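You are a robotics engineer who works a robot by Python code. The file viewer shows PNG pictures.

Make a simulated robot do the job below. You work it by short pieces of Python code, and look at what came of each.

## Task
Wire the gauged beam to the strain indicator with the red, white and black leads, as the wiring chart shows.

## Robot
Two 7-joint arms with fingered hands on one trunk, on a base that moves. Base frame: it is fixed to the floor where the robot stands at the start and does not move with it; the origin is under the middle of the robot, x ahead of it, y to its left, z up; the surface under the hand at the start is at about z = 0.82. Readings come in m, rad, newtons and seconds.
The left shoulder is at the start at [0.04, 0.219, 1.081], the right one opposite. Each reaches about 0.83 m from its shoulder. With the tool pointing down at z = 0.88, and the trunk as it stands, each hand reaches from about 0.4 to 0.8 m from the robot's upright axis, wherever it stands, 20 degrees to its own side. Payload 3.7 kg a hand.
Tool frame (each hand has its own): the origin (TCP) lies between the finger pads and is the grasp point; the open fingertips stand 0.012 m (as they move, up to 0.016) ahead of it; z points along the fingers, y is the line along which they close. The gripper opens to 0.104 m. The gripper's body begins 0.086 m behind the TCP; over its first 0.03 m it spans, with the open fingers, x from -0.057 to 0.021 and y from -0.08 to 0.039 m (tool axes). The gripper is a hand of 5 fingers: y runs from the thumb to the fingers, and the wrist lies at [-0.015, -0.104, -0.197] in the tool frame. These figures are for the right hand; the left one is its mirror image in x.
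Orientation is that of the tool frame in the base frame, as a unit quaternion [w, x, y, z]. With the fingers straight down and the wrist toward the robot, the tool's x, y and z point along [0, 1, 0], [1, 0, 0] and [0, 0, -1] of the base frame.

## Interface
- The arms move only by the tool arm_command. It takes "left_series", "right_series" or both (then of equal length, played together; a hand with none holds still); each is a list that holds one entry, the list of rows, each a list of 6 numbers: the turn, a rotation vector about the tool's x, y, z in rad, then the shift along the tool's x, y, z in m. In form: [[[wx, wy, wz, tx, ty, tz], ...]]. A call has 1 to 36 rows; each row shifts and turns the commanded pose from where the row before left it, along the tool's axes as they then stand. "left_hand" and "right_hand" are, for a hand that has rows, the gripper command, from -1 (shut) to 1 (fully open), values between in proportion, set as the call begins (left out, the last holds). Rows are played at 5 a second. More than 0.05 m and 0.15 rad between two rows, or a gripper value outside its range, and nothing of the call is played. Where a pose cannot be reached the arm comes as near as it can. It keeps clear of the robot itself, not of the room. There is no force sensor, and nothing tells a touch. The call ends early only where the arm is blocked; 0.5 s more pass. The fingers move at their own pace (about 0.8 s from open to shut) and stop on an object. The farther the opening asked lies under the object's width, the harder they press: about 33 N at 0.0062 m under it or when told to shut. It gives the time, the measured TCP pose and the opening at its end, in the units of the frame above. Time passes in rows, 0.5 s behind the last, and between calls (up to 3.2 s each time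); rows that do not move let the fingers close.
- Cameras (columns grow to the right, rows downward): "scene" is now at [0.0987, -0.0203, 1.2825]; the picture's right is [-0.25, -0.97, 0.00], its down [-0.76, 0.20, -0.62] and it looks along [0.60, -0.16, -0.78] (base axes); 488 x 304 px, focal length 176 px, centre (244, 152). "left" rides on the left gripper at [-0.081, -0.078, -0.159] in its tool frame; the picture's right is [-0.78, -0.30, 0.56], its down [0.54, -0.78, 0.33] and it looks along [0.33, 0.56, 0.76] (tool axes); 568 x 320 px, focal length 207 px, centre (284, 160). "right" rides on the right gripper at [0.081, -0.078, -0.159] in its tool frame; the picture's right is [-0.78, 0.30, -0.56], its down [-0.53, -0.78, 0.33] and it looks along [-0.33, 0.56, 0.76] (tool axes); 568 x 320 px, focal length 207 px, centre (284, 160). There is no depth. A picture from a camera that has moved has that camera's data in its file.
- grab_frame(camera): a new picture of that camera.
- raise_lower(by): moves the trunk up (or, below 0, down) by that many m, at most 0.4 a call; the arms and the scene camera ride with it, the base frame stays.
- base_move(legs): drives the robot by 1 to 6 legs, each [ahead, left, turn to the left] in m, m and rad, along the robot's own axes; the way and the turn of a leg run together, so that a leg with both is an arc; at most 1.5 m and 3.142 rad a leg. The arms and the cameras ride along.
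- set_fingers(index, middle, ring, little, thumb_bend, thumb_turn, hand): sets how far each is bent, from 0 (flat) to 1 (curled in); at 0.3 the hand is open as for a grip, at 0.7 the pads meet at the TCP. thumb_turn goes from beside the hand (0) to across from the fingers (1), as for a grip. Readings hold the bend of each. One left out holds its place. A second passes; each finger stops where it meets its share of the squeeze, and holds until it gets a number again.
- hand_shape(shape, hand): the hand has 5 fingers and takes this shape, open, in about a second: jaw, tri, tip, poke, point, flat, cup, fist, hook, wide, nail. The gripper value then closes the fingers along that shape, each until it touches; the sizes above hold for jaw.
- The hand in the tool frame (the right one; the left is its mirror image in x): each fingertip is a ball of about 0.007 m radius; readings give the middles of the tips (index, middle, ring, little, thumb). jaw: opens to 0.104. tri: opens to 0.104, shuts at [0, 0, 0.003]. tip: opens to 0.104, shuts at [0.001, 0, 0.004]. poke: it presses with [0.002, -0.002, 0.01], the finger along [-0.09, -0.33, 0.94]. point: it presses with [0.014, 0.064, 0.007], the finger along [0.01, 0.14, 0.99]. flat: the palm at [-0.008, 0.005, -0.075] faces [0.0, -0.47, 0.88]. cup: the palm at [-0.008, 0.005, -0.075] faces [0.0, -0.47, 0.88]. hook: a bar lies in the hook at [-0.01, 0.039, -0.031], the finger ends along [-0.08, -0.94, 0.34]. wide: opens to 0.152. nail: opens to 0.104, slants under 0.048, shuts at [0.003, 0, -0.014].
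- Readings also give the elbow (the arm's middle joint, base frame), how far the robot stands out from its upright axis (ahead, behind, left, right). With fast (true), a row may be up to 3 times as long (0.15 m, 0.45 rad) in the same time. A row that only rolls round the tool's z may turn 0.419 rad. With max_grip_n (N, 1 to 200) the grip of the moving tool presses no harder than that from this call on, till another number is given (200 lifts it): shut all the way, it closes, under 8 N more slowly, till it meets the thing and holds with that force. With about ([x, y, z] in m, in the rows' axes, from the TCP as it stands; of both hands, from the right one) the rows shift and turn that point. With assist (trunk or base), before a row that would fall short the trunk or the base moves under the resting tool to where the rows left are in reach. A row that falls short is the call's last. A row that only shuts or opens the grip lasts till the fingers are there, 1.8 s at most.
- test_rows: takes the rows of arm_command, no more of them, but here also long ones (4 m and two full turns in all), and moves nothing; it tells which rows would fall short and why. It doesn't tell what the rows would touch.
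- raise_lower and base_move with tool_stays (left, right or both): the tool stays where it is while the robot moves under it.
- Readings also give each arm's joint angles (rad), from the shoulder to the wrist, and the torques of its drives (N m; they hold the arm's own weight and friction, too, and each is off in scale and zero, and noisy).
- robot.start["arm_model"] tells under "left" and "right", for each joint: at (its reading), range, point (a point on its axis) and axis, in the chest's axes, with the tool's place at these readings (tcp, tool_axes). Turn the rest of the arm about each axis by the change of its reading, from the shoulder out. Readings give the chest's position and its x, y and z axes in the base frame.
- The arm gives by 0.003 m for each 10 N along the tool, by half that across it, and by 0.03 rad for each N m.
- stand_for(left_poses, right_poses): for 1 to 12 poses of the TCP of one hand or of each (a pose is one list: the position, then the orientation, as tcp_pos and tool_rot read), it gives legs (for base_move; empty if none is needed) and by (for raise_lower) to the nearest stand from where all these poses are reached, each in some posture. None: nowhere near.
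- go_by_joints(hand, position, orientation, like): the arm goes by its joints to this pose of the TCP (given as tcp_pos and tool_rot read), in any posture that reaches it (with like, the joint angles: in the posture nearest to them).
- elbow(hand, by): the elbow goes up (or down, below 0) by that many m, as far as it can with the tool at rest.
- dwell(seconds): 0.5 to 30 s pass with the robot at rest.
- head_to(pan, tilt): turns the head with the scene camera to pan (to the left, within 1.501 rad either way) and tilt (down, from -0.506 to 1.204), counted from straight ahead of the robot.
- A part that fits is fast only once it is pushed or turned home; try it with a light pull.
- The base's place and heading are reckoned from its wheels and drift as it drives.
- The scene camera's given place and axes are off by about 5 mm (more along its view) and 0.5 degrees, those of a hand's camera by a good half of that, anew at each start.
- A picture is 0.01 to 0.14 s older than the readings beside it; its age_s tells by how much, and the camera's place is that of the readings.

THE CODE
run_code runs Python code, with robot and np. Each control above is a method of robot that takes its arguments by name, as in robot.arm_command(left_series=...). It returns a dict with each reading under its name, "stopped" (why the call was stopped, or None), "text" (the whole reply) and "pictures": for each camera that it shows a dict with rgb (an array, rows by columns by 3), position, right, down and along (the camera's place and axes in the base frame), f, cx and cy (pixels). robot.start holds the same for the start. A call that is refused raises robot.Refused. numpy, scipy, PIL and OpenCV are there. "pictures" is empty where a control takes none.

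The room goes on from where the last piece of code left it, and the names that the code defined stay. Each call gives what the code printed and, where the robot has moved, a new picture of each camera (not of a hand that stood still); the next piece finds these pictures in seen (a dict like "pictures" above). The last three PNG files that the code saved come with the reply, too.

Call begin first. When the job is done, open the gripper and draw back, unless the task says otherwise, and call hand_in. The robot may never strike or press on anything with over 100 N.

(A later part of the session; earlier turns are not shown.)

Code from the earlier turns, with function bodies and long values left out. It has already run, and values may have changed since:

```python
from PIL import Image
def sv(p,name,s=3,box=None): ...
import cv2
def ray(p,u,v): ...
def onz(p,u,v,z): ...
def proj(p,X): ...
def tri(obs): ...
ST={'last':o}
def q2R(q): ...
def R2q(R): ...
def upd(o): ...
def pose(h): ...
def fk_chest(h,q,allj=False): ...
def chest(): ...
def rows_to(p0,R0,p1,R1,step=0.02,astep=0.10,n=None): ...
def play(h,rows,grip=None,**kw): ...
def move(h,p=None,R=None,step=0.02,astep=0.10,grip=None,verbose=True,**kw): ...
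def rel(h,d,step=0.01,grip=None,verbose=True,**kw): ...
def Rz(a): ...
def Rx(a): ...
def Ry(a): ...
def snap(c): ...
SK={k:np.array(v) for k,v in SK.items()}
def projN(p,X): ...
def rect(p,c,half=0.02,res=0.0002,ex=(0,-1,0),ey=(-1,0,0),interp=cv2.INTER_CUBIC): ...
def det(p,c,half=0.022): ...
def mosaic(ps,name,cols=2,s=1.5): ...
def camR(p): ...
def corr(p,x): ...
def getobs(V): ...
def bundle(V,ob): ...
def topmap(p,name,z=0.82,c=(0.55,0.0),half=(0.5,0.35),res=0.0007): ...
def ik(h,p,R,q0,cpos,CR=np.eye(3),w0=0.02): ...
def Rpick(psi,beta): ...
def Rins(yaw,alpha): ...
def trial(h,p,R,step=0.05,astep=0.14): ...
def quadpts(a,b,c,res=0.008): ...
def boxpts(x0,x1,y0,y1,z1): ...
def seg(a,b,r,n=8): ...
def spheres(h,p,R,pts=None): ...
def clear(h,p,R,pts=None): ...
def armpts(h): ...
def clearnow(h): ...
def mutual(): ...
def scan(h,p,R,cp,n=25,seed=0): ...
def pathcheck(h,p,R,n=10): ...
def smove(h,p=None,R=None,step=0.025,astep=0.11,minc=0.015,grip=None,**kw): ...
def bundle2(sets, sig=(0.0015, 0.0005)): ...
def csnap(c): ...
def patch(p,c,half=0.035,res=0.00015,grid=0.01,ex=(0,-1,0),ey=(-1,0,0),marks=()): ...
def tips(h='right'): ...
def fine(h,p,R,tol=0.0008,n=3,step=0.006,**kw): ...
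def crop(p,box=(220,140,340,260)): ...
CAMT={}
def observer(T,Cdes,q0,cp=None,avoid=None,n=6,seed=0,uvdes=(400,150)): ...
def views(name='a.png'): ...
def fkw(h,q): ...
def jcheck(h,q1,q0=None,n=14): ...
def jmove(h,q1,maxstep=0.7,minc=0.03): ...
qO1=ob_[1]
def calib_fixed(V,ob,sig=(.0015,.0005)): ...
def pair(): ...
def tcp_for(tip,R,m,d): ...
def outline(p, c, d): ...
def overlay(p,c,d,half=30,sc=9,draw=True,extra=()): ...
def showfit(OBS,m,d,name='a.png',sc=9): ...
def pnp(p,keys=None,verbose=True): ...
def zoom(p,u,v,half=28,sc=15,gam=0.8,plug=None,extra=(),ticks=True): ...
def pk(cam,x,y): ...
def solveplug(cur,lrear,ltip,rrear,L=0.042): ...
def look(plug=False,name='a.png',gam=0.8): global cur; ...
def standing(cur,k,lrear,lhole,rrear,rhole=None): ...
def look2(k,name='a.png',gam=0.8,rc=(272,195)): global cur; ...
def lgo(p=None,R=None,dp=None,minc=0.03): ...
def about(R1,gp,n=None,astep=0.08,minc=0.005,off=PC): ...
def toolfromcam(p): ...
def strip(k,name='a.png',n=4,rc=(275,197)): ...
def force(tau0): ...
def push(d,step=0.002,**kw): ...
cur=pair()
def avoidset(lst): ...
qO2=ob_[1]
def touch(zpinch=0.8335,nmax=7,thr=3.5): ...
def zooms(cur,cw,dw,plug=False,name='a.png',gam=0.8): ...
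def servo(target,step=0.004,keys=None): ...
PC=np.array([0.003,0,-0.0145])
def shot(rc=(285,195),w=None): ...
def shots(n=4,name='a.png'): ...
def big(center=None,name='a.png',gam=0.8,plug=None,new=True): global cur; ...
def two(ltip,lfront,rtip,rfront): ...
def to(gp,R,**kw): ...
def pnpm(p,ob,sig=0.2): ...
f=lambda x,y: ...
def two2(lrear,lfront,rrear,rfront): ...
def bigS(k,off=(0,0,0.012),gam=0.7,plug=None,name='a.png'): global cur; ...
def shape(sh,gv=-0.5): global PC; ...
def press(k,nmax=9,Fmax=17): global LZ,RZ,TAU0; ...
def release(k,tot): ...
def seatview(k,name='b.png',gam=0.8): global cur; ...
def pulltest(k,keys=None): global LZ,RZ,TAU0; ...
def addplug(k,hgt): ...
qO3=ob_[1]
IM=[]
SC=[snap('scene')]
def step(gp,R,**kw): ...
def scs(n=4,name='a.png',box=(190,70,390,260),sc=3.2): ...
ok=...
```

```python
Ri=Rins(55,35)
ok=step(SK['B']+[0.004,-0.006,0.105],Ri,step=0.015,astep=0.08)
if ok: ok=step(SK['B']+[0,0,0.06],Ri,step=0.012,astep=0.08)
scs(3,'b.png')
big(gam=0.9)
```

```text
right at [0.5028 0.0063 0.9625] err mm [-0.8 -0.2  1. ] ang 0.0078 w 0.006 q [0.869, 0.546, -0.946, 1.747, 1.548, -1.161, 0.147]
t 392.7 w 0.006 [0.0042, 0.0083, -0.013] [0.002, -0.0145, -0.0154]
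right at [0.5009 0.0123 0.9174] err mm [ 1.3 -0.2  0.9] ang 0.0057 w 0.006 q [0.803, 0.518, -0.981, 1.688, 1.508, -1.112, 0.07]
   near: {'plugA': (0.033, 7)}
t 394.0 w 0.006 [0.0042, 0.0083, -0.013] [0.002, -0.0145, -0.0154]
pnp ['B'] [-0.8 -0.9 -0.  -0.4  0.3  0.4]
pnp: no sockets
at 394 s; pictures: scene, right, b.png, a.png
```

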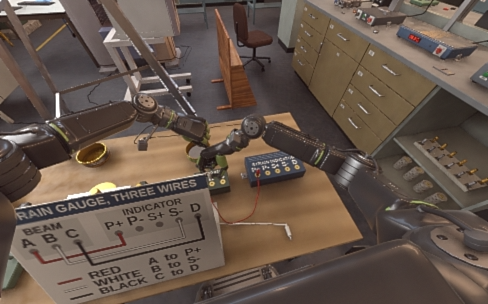

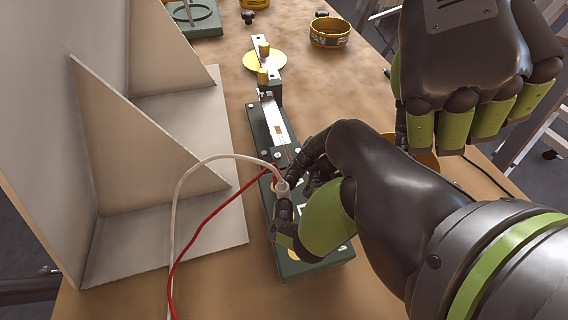

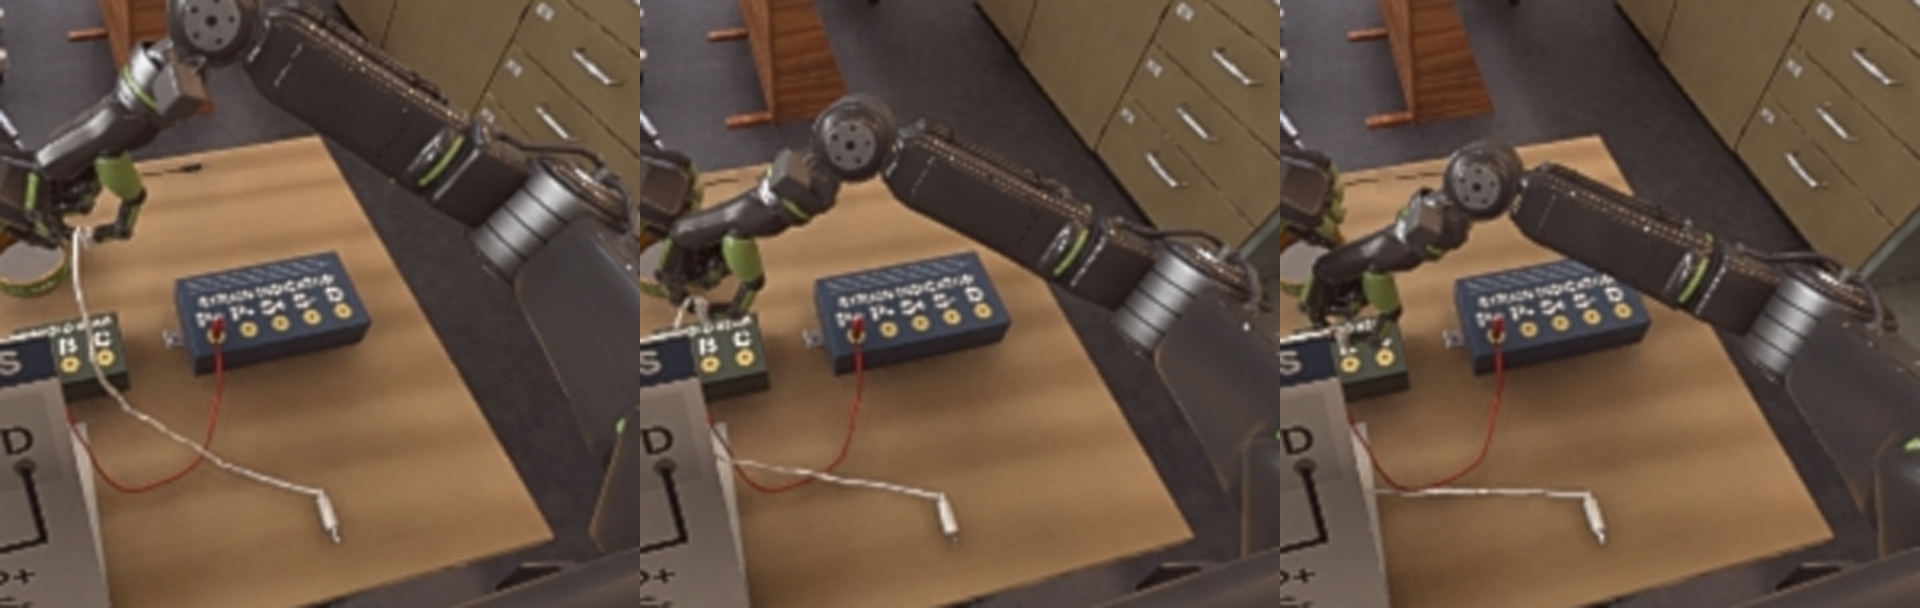

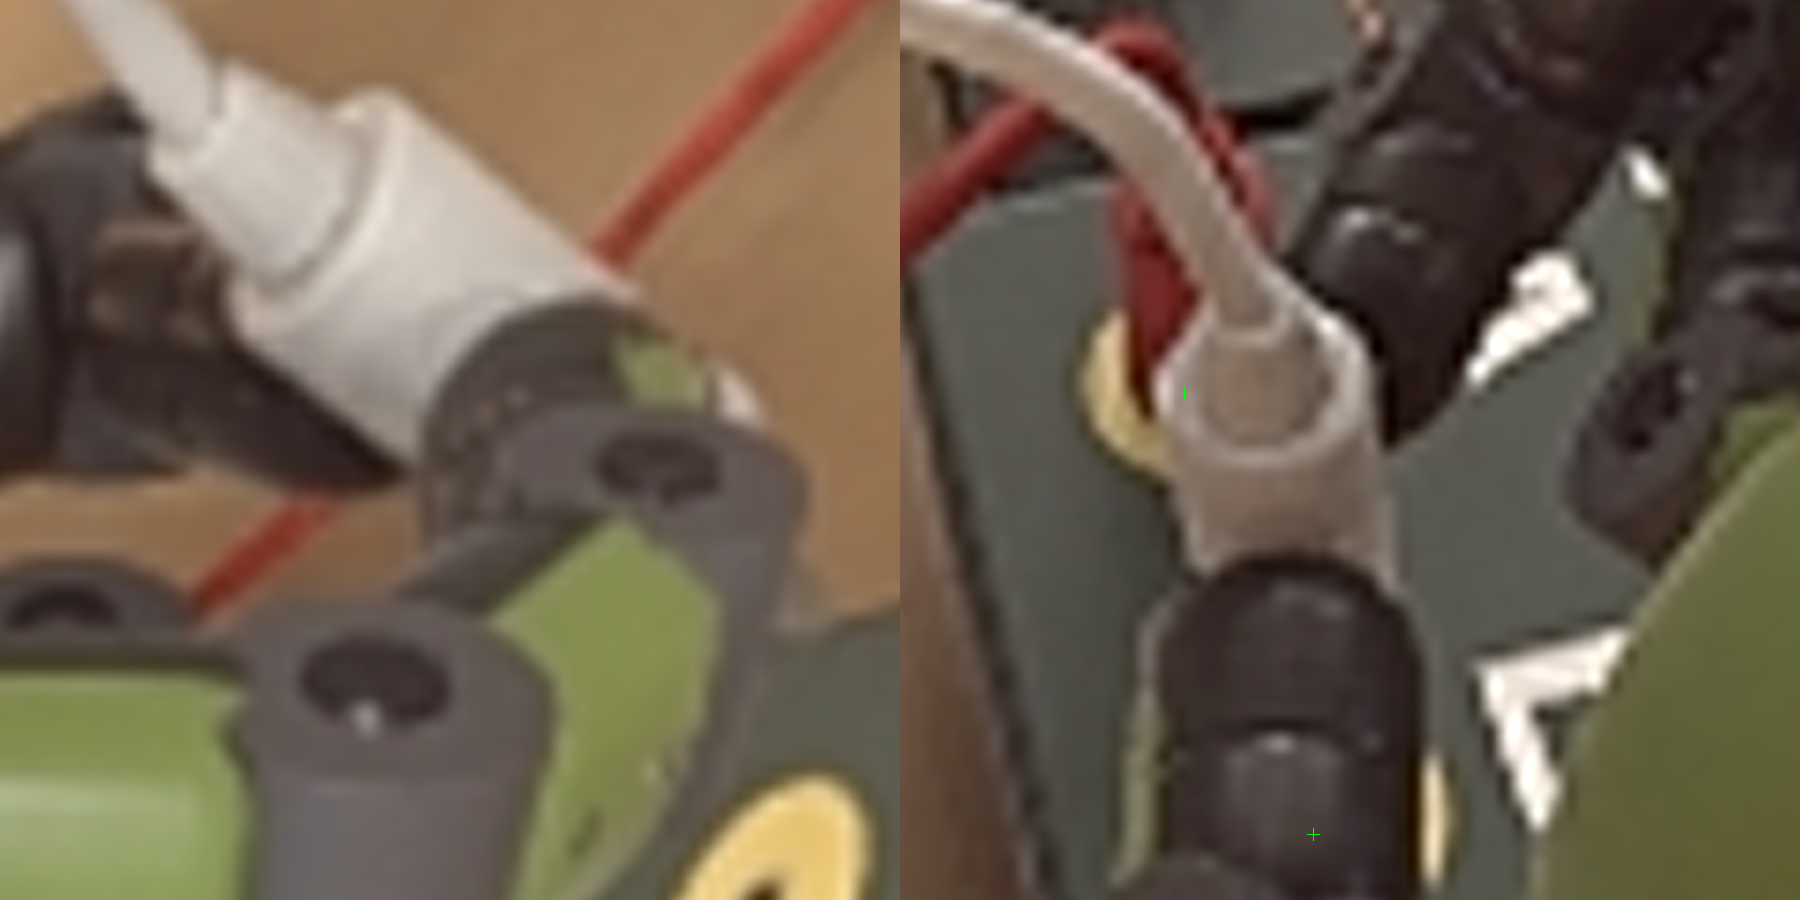

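```python
for n,q in (('O1',qO1),('O2',qO2),('O3',qO3)):
    p,R,pts=fkw('left',q);print(n,np.round(q,2),p+R@CAMT['left'][0])
Image.fromarray(cv2.resize(cur['l']['rgb'],None,fx=3,fy=3,interpolation=cv2.INTER_CUBIC)).save('a.png')
av=spheres('right',*pose('right'),armpts('right'))
ql=np.array(ST['last']['left_joint angles'])
for Cd in ((0.50,0.15,0.98),(0.52,0.17,0.96)):
    print(Cd);ob_=observer(SK['B']+[0,0,0.01],np.array(Cd),ql,avoid=av,n=4)
```

```text
O1 [ 1.56  0.58 -1.98  1.33  2.66 -0.79 -1.78] [0.5386 0.1982 1.0391]
O2 [ 1.54  0.07 -1.98  1.02  2.66 -0.62 -1.8 ] [0.5631 0.0124 1.0287]
O3 [ 1.54  0.38 -1.94  1.14  2.66 -0.88 -2.09] [0.5826 0.1597 1.026 ]
(0.5, 0.15, 0.98)
cost 1.36 q [ 1.71  0.48 -2.35  1.53  2.66 -0.23 -1.32] tcp [0.623 0.07  0.873] cam [0.502 0.138 1.009] uv [388.  65.] dist 0.183 elb [0.43 0.36 1.24] {'chart': 0.055, 'beam': 0.038, 'ind': 0.17, 'sieve': 0.039, 'stuff': 0.14, 'plugA': 0.084, 'plugP+': 0.223, 'table': 0.079}
cost 1.36 q [ 1.7   0.49 -2.33  1.51  2.66 -0.26 -1.33] tcp [0.623 0.069 0.873] cam [0.504 0.14  1.01 ] uv [387.  65.] dist 0.184 elb [0.43 0.36 1.24] {'chart': 0.055, 'beam': 0.039, 'ind': 0.169, 'sieve': 0.039, 'stuff': 0.14, 'plugA': 0.084, 'plugP+': 0.222, 'table': 0.079}
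(0.52, 0.17, 0.96)
cost 2.32 q [ 1.64  0.49 -2.24  1.42  2.67 -0.4  -1.59] tcp [0.632 0.066 0.873] cam [0.519 0.159 1.001] uv [361.  44.] dist 0.193 elb [0.43 0.35 1.23] {'chart': 0.055, 'beam': 0.046, 'ind': 0.164, 'sieve': 0.039, 'stuff': 0.141, 'plugA': 0.087, 'plugP+': 0.218, 'table': 0.079}
cost 2.32 q [ 1.64  0.49 -2.24  1.42  2.66 -0.4  -1.58] tcp [0.632 0.066 0.872] cam [0.518 0.158 1.001] uv [362.  45.] dist 0.192 elb [0.43 0.35 1.23] {'chart': 0.055, 'beam': 0.046, 'ind': 0.164, 'sieve': 0.039, 'stuff': 0.141, 'plugA': 0.087, 'plugP+': 0.218, 'table': 0.079}
at 394 s; pictures: a.png
```

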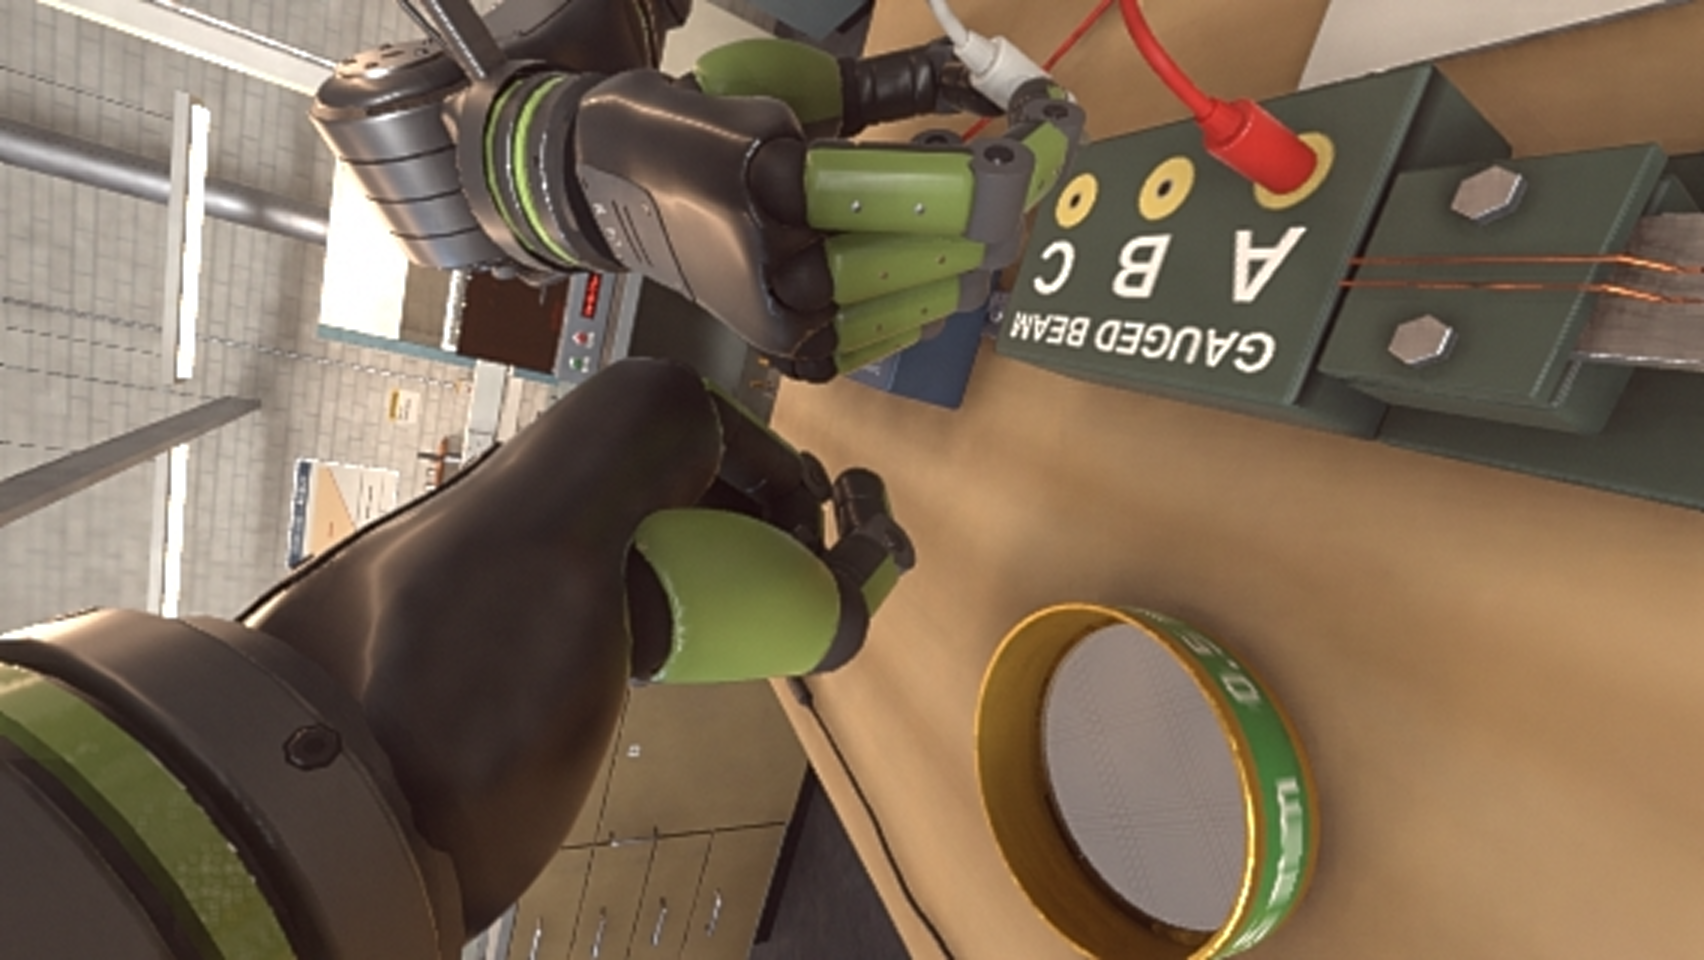

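```python
Ri=Rins(25,35)
ok=step(SK['B']+[0,0,0.055],Ri,step=0.012,astep=0.08)
scs(2,'b.png')
big(gam=0.9,center=pose('right')[0]+pose('right')[1]@PC+[0,0,-0.006])
```

```text
right at [0.5028 0.0145 0.9127] err mm [0.9 0.  1.2] ang 0.0049 w 0.006 q [0.618, 0.599, -0.942, 2.002, 0.895, -0.965, 0.827]
   near: {'chart': (0.04, 0), 'beam': (0.045, 6), 'plugA': (0.043, 7)}
t 396.0 w 0.006 [0.0042, 0.0083, -0.013] [0.002, -0.0145, -0.0154]
pnp ['B', 'C'] [-0.2 -1.5  0.2 -0.4  0.5  0.2]
pnp: no sockets
at 396 s; pictures: scene, right, b.png, a.png
```

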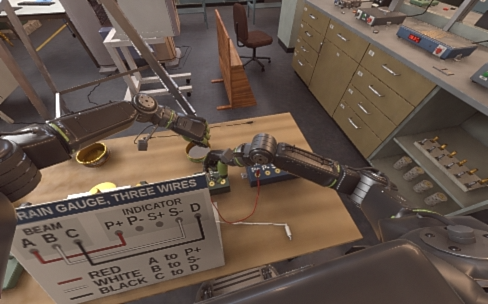

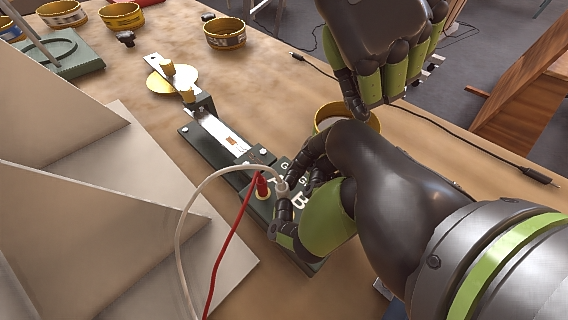

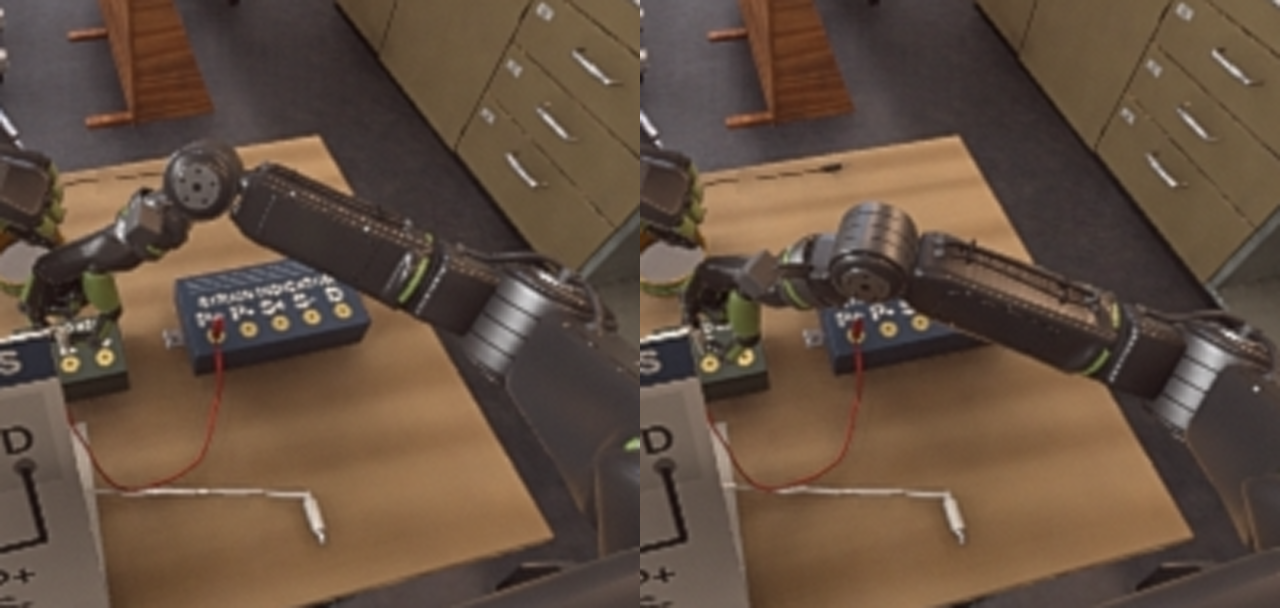

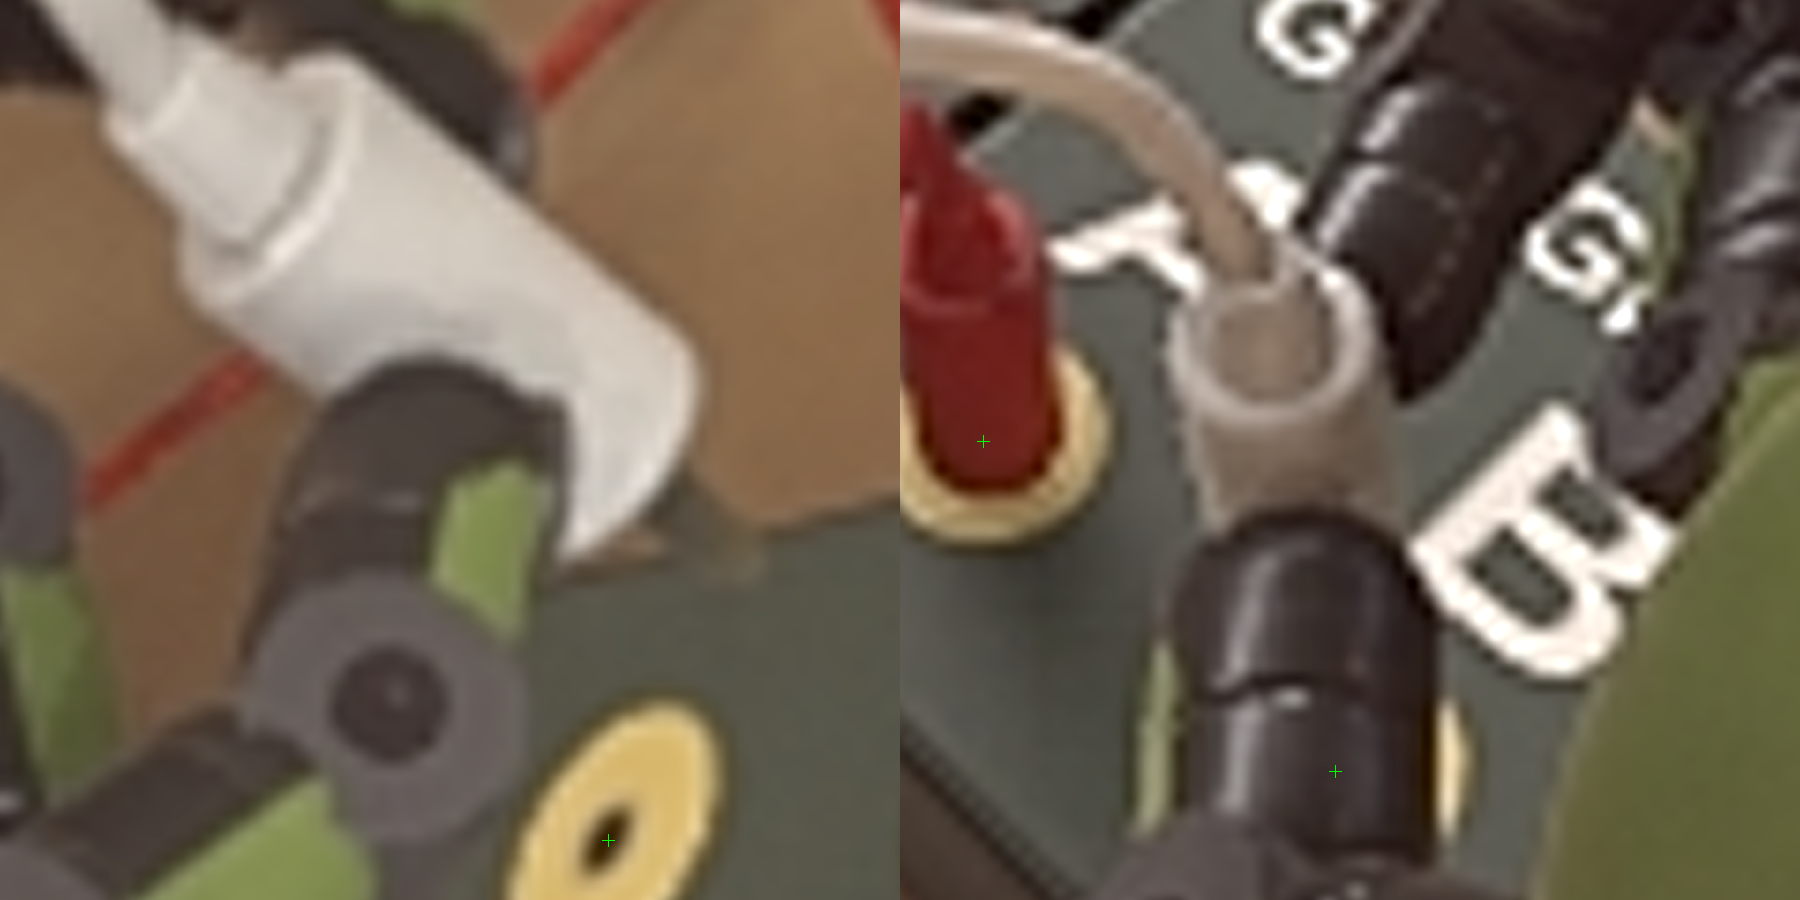

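```python
c_,d_,T_=solveplug(cur,pk('l',272,180),pk('l',738,565),pk('r',1273-5,338+3))
big(gam=0.9,center=pose('right')[0]+pose('right')[1]@PC+[0,0,-0.006],plug=(c_,d_),new=False)
p,R=toolfromcam(cur['r']);print('tool',R.T@(c_-p),R.T@d_, 'tip-SK',T_-SK['B'])
```

```text
rear [0.5004 0.0123 0.9383] [array([-0.3,  0.4]), array([-0.4,  0.1])] tip [0.5013 0.0062 0.8967] dir [ 0.0216 -0.1453 -0.9891] tilt deg 8.449169628568344
tool [ 0.0045 -0.0045 -0.0116] [-0.6862 -0.039   0.7264] tip-SK [-0.0031 -0.0029  0.0266]
at 396 s; pictures: a.png
```

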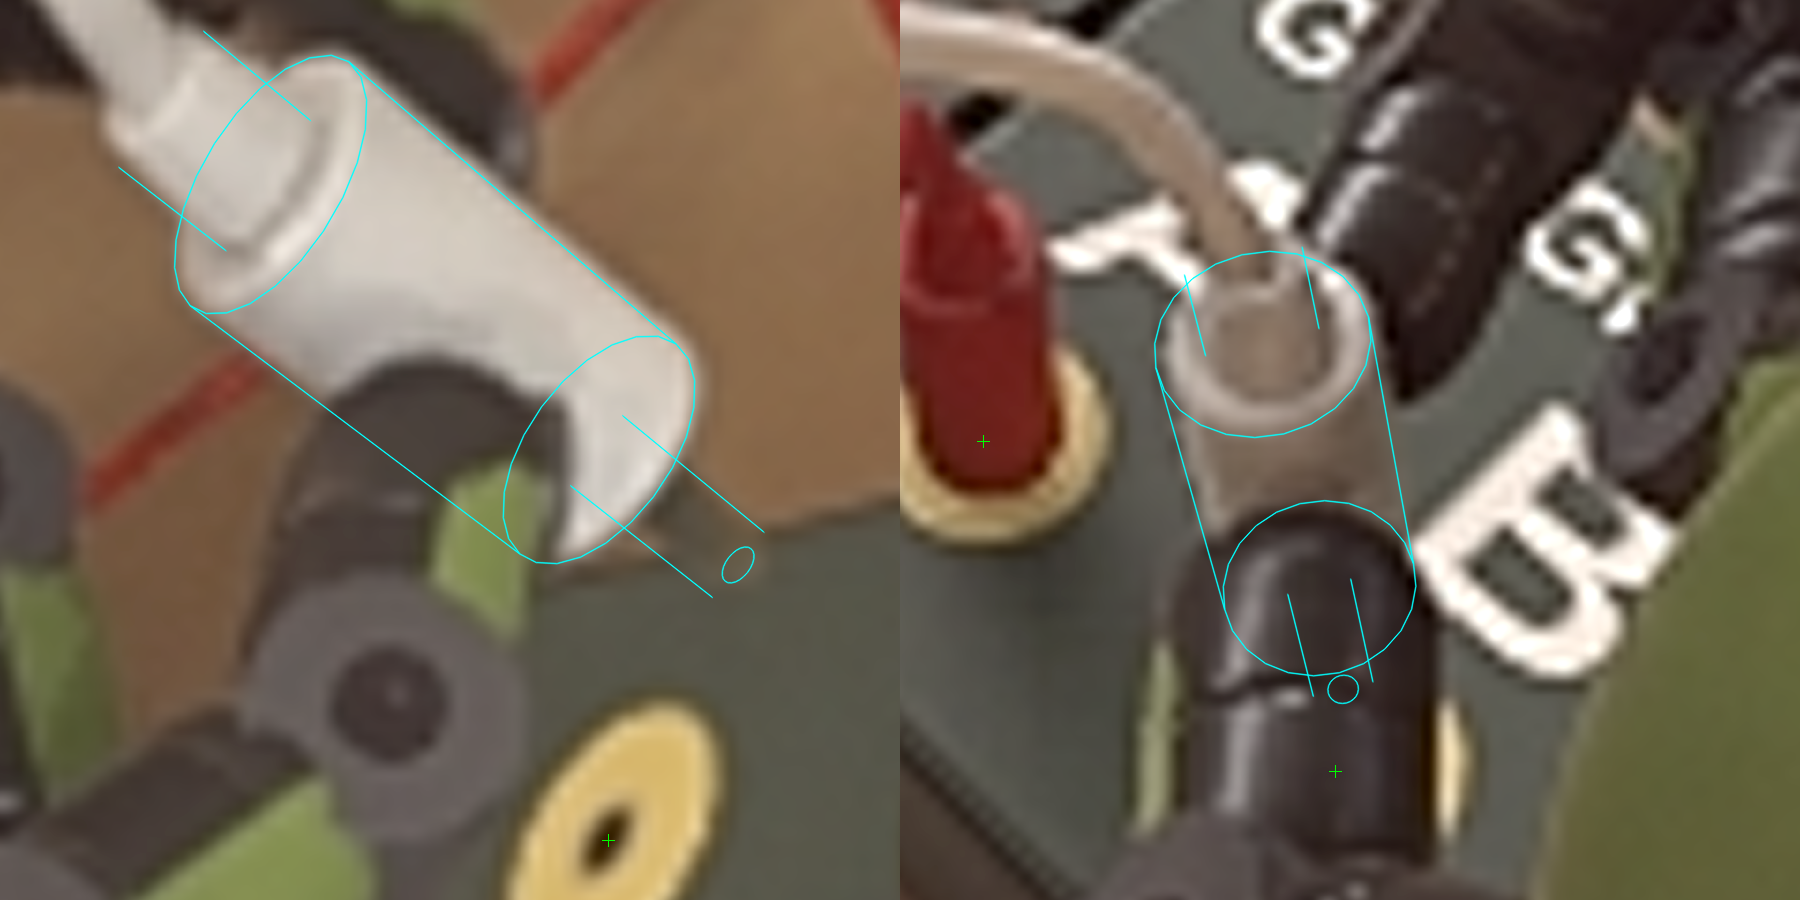

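```python
mT=R.T@(c_-p);dT=np.array([-0.675,-0.039,0.737]);dT/=np.linalg.norm(dT)
Ri=Rins(25,40);print(Ri@dT)
pt=tcp_for(SK['B']+[0,0,-0.008],Ri,mT,dT);print(clear('right',pt,Ri))
ok=smove('right',tcp_for(SK['B']+[0,0,0.02],Ri,mT,dT),Ri,step=0.006,astep=0.04,minc=0.008)
p,R=pose('right');rel('right',[0,0,-0.012],step=0.004)
look(plug=True,gam=0.9)
```

```text
[-0.017  -0.0558 -0.9983]
{'chart': (0.061, 0), 'beam': (0.005, 6), 'ind': (0.052, 4), 'sieve': (0.08, 7), 'stuff': (0.29, 7), 'plugA': (0.042, 7), 'plugP+': (0.038, 3), 'table': (0.055, 6)}
right at [0.5067 0.0163 0.9043] err mm [-0.6  0.1 -2. ] ang 0.0038 w 0.006 q [0.59, 0.604, -0.929, 1.944, 0.983, -0.878, 0.763]
   near: {'beam': (0.032, 6), 'plugA': (0.042, 7)}
right at [0.5057 0.0174 0.8932] moved mm [ -1.    1.1 -11.1] w 0.0069
pnp ['B'] [-0.9 -1.  -0.  -0.4  0.4  0.4]
pnp: no sockets
predicted tip [0.5029 0.0103 0.8771]
at 398 s; pictures: scene, right, a.png
```

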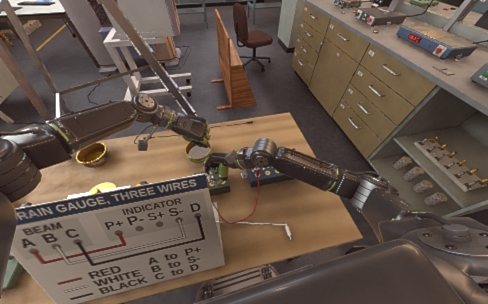

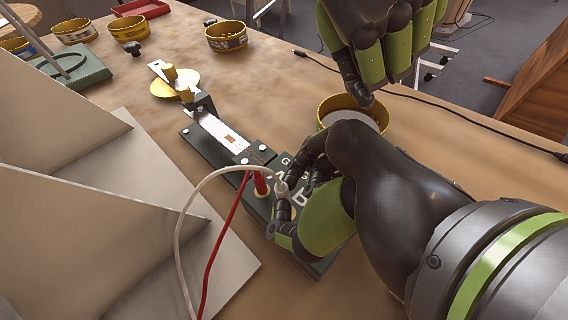

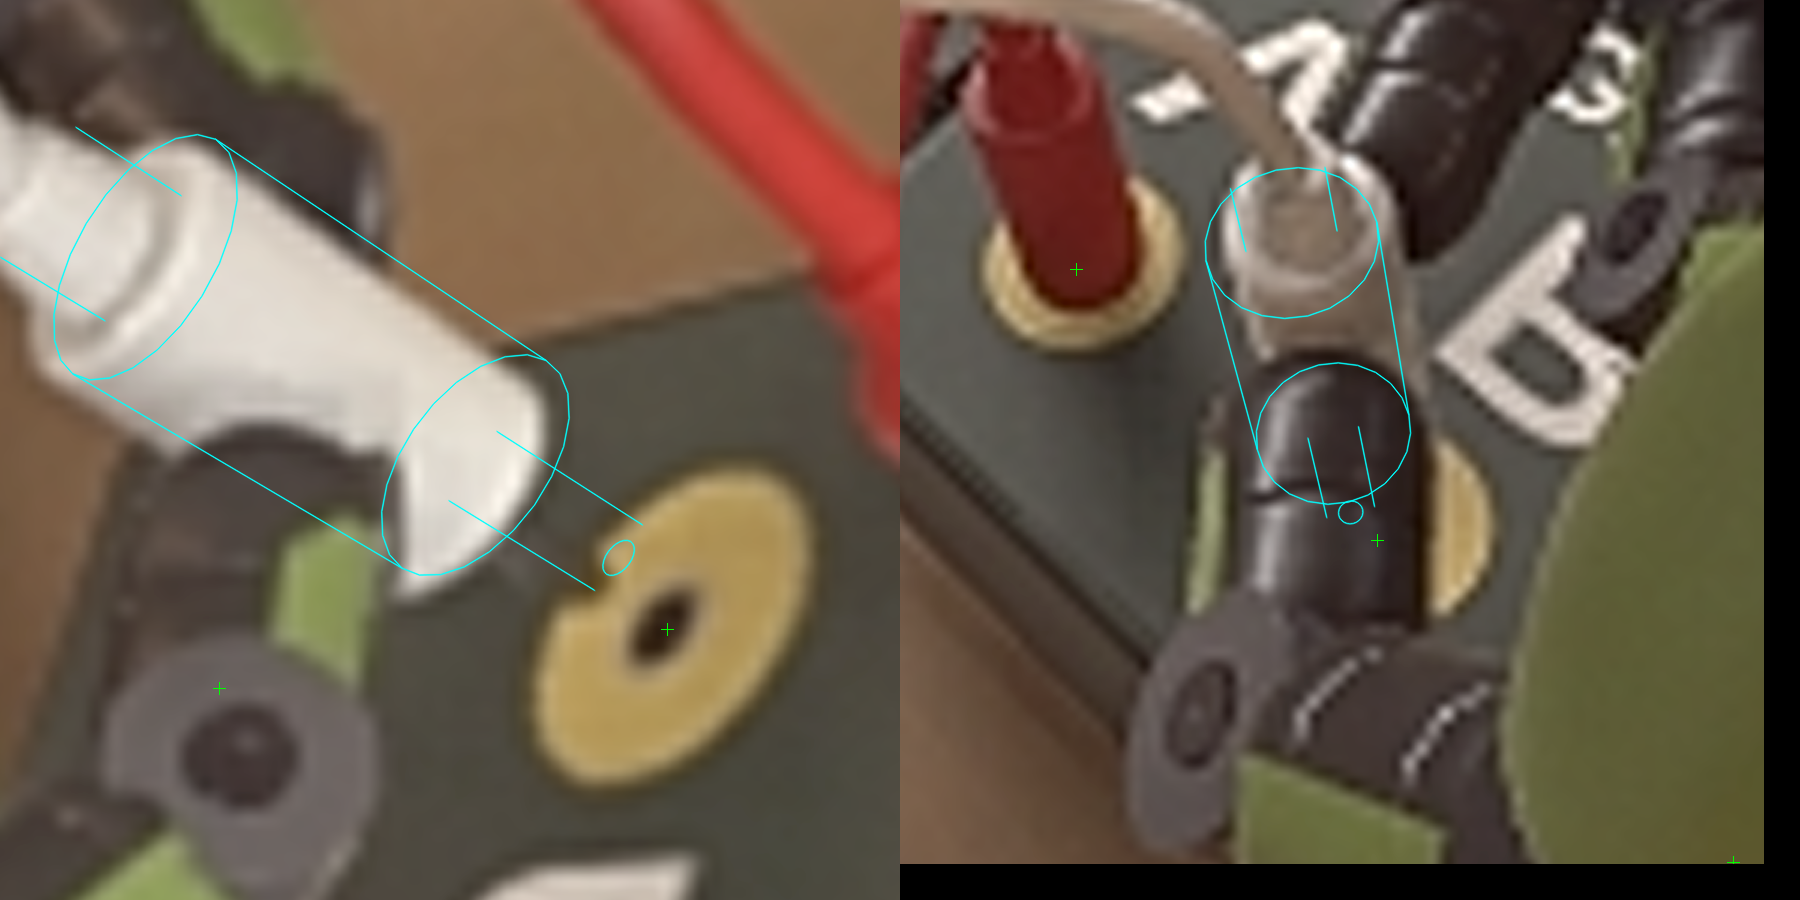

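```python
print(ST['last']['right_fingertips'],ST['last']['right_bend'])
cur['r']=pnpm(cur['r'],[('A',pk('r',1085,262)),('B',pk('r',1385,530))])
c_,d_,T_=solveplug(cur,pk('l',125,268),pk('l',592,582),pk('r',1305,226))
zooms(cur,c_,d_,True,gam=0.9)
p,R=toolfromcam(cur['r']);print('tool',R.T@(c_-p),R.T@d_, 'tip-SK',T_-SK['B'])
```

```text
[[0.0044, 0.0069, -0.0141], [-0.0081, -0.0022, -0.0539], [-0.0252, -0.0055, -0.0619], [-0.0356, -0.0073, -0.0672], [0.0023, -0.0162, -0.0151]] [0.75, 0.97, 0.99, 1.0, 0.5, 1.0]
pnpm [-0.5 -0.5  0.2 -0.5  0.6 -0.5] [-0.07 -0.07  0.05  0.09]
rear [0.5039 0.0124 0.9196] [array([ 0.2, -0.2]), array([ 0.2, -0.1])] tip [0.5044 0.0095 0.8777] dir [ 0.0124 -0.0704 -0.9974] tilt deg 4.098030251256864
tool [ 0.0042 -0.0049 -0.0114] [-0.6896 -0.0194  0.724 ] tip-SK [0.     0.0003 0.0076]
at 398 s; pictures: a.png
```

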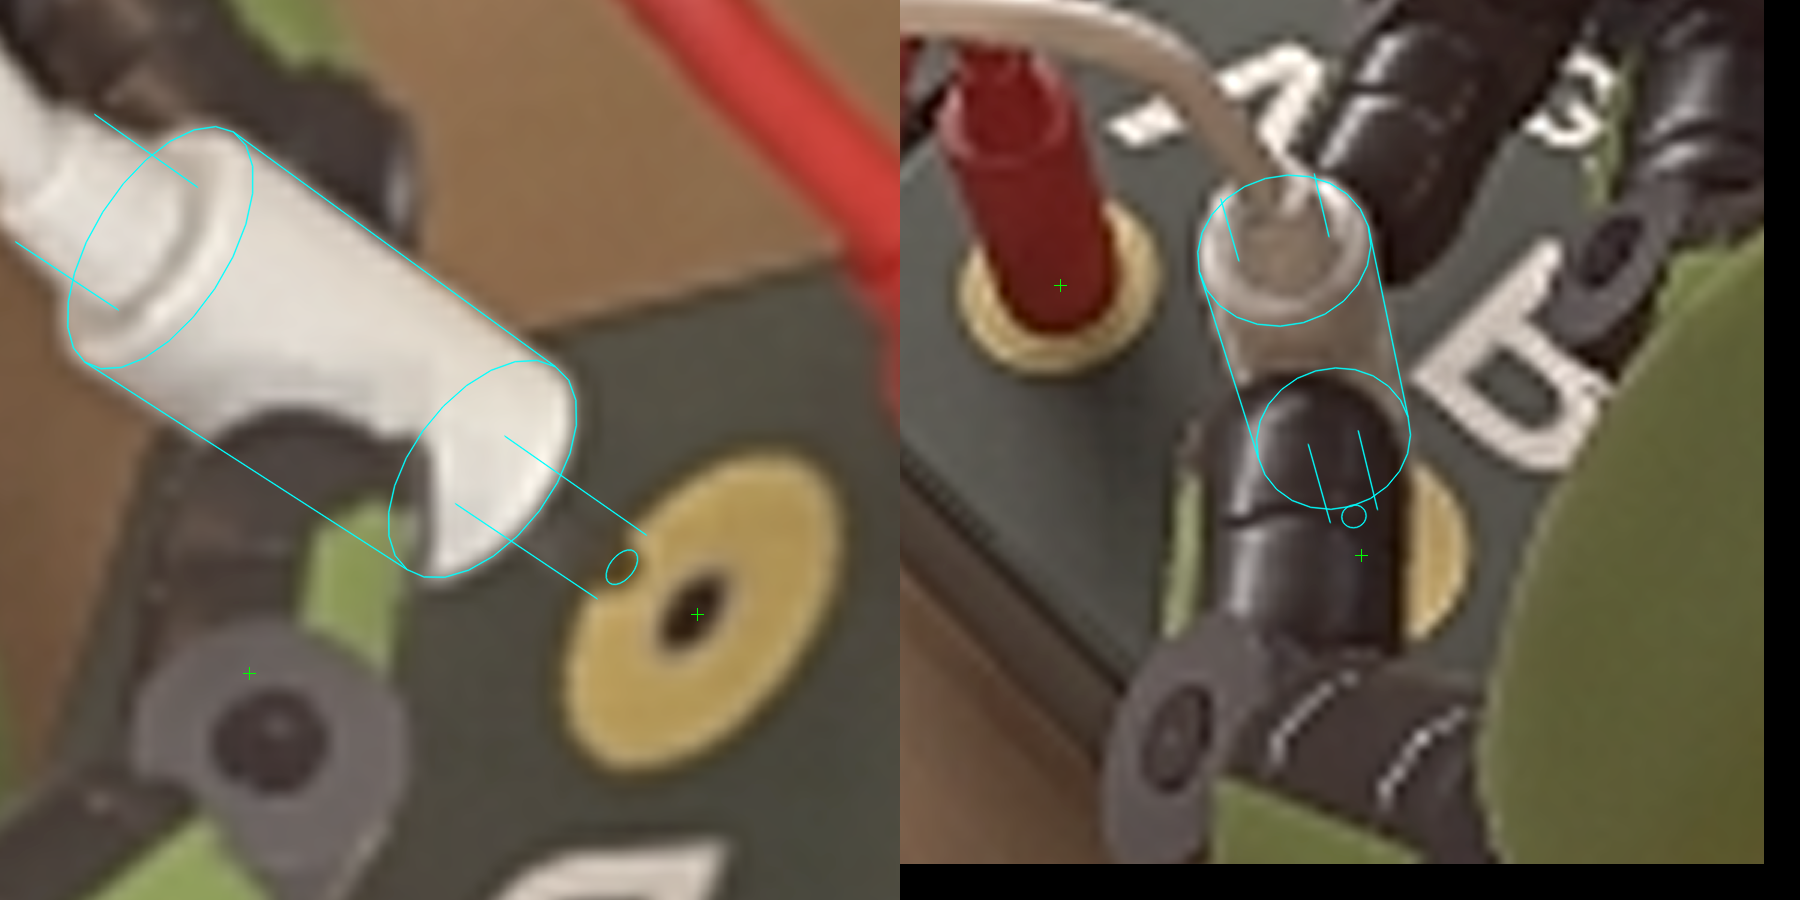

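```python
TAU0=np.array(ST['last']['right_joint torques']);LZ=[csnap('left')];RZ=[csnap('right')]
push([0,0,-0.005],step=0.003)
TAU0=np.array(ST['last']['right_joint torques'])
push([0,0,-0.003]);push([0,0,-0.002])
strip('B',rc=(280,197))
```

```text
right at [0.5081 0.0171 0.8896] moved mm [ 2.4 -0.3 -3.6] w 0.0059
   t 398.9 F [-0.7 -1.2  0.8] [0.0039, 0.0071, -0.0126] [0.0038, -0.0152, -0.0145]
right at [0.5075 0.0173 0.8861] moved mm [-0.6  0.2 -3.5] w 0.0059
   t 399.6 F [ 0.6  1.  -1.3] [0.0039, 0.0071, -0.0126] [0.0038, -0.0152, -0.0145]
right at [0.5073 0.0157 0.8836] moved mm [-0.2 -1.6 -2.5] w 0.0064
   t 400.5 F [ 1.6  0.1 -1.1] [0.0039, 0.0071, -0.0126] [0.0032, -0.015, -0.0152]
at 401 s; pictures: scene, right, a.png
```

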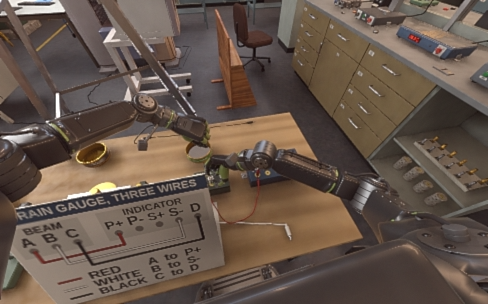

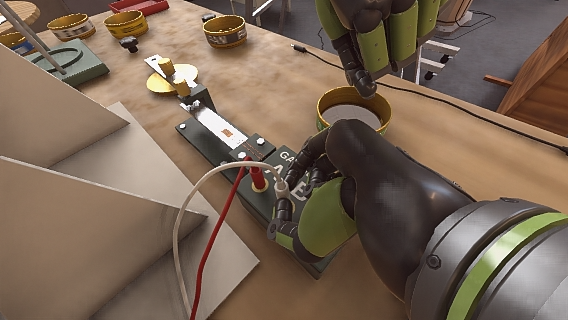

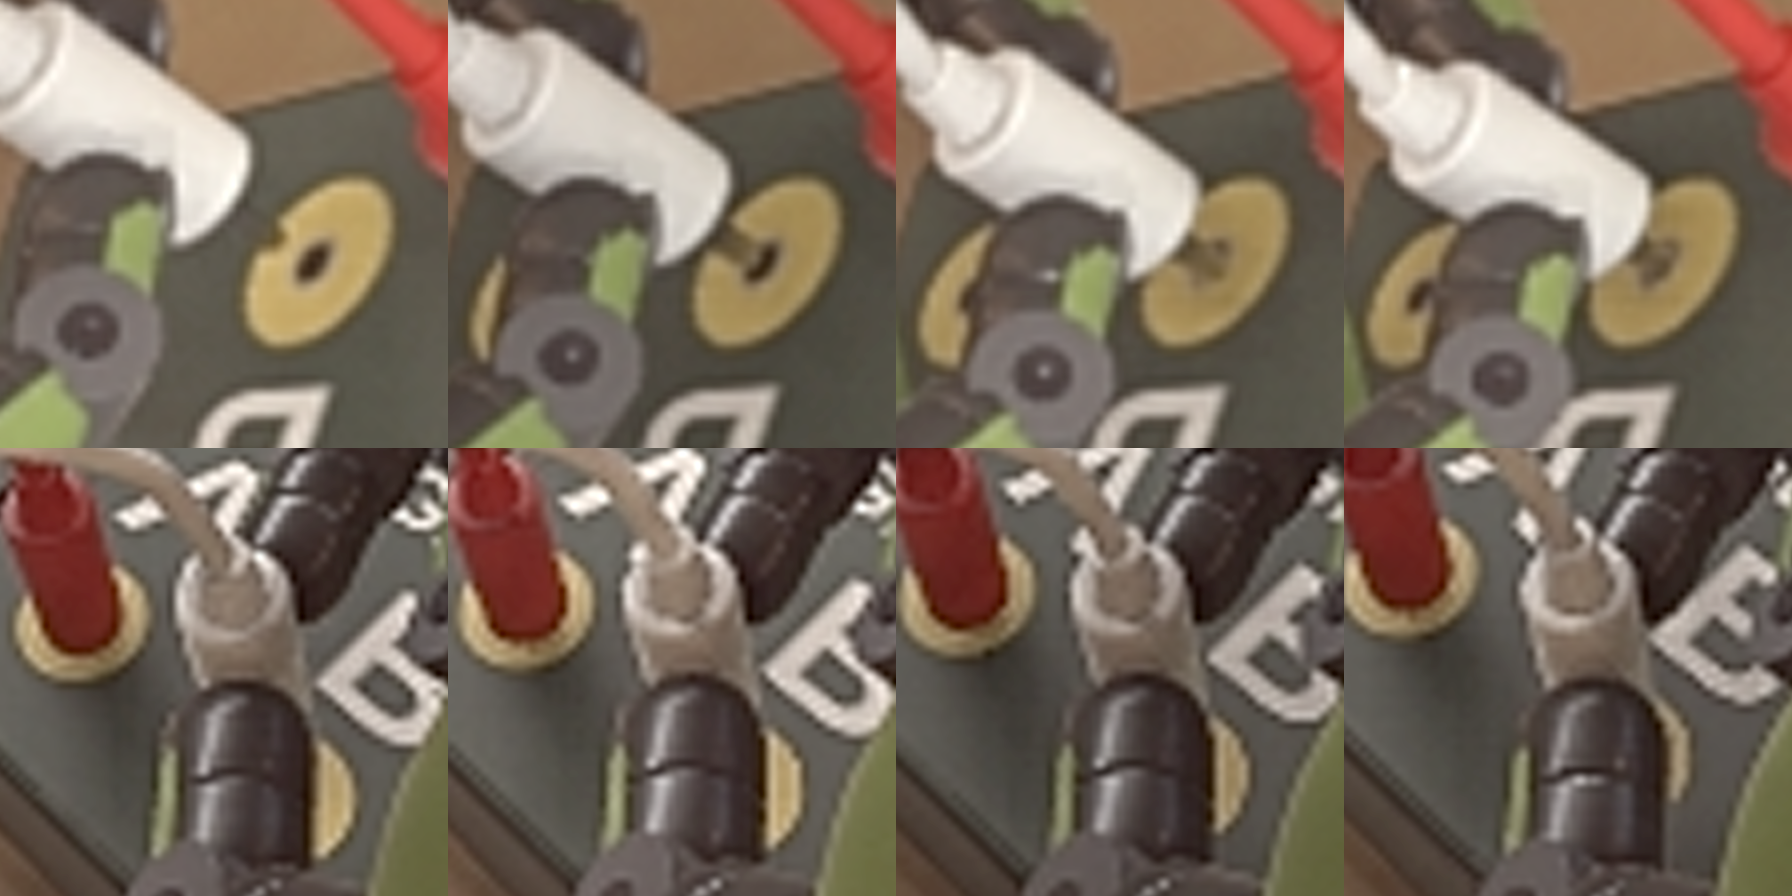

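```python
for i in range(4):
    push([0,0,-0.002])
    if force(TAU0)[2]<-4: break
strip('B',rc=(280,197))
```

```text
right at [0.5067 0.0162 0.8819] moved mm [-0.6  0.5 -1.7] w 0.0066
   t 401.4 F [-0.4 -0.9 -2. ] [0.0039, 0.0071, -0.0126] [0.0032, -0.015, -0.0152]
right at [0.5064 0.015  0.8812] moved mm [-0.3 -1.2 -0.7] w 0.005
   t 402.0 F [ 0.5  1.6 -5.3] [0.0038, 0.0078, -0.0132] [0.0024, -0.0146, -0.0151]
at 402 s; pictures: scene, a.png
```

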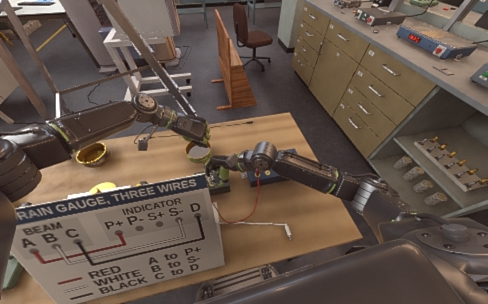

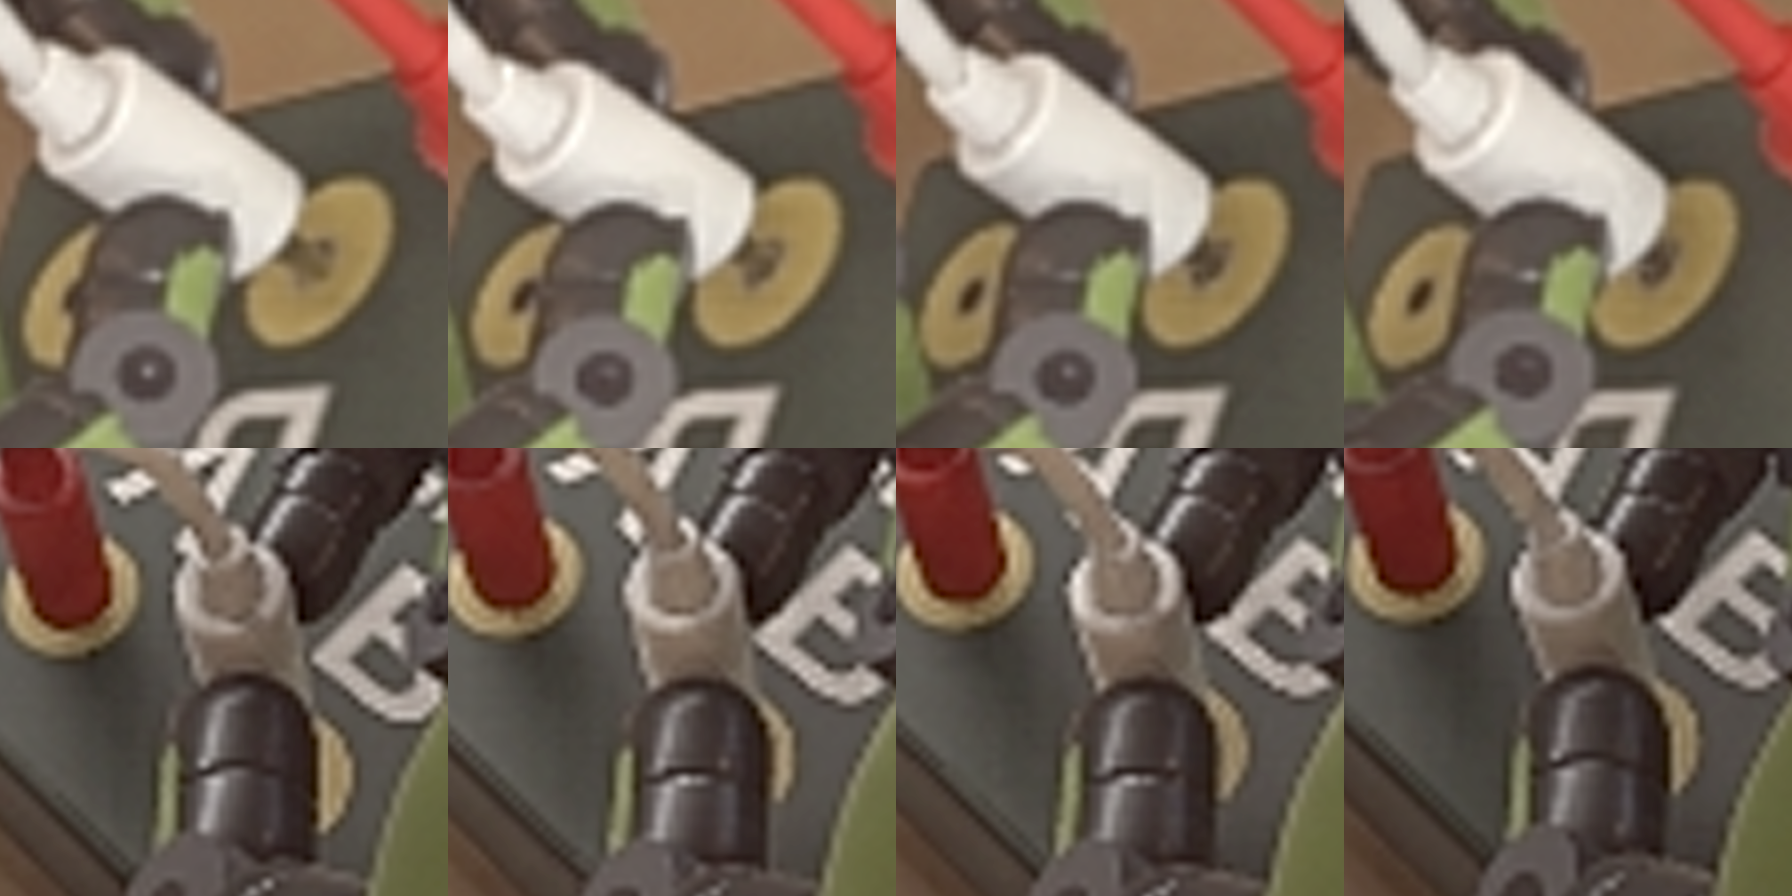

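```python
look2('B',gam=0.9,rc=(275,197))
```

```text
at 402 s; pictures: a.png
```

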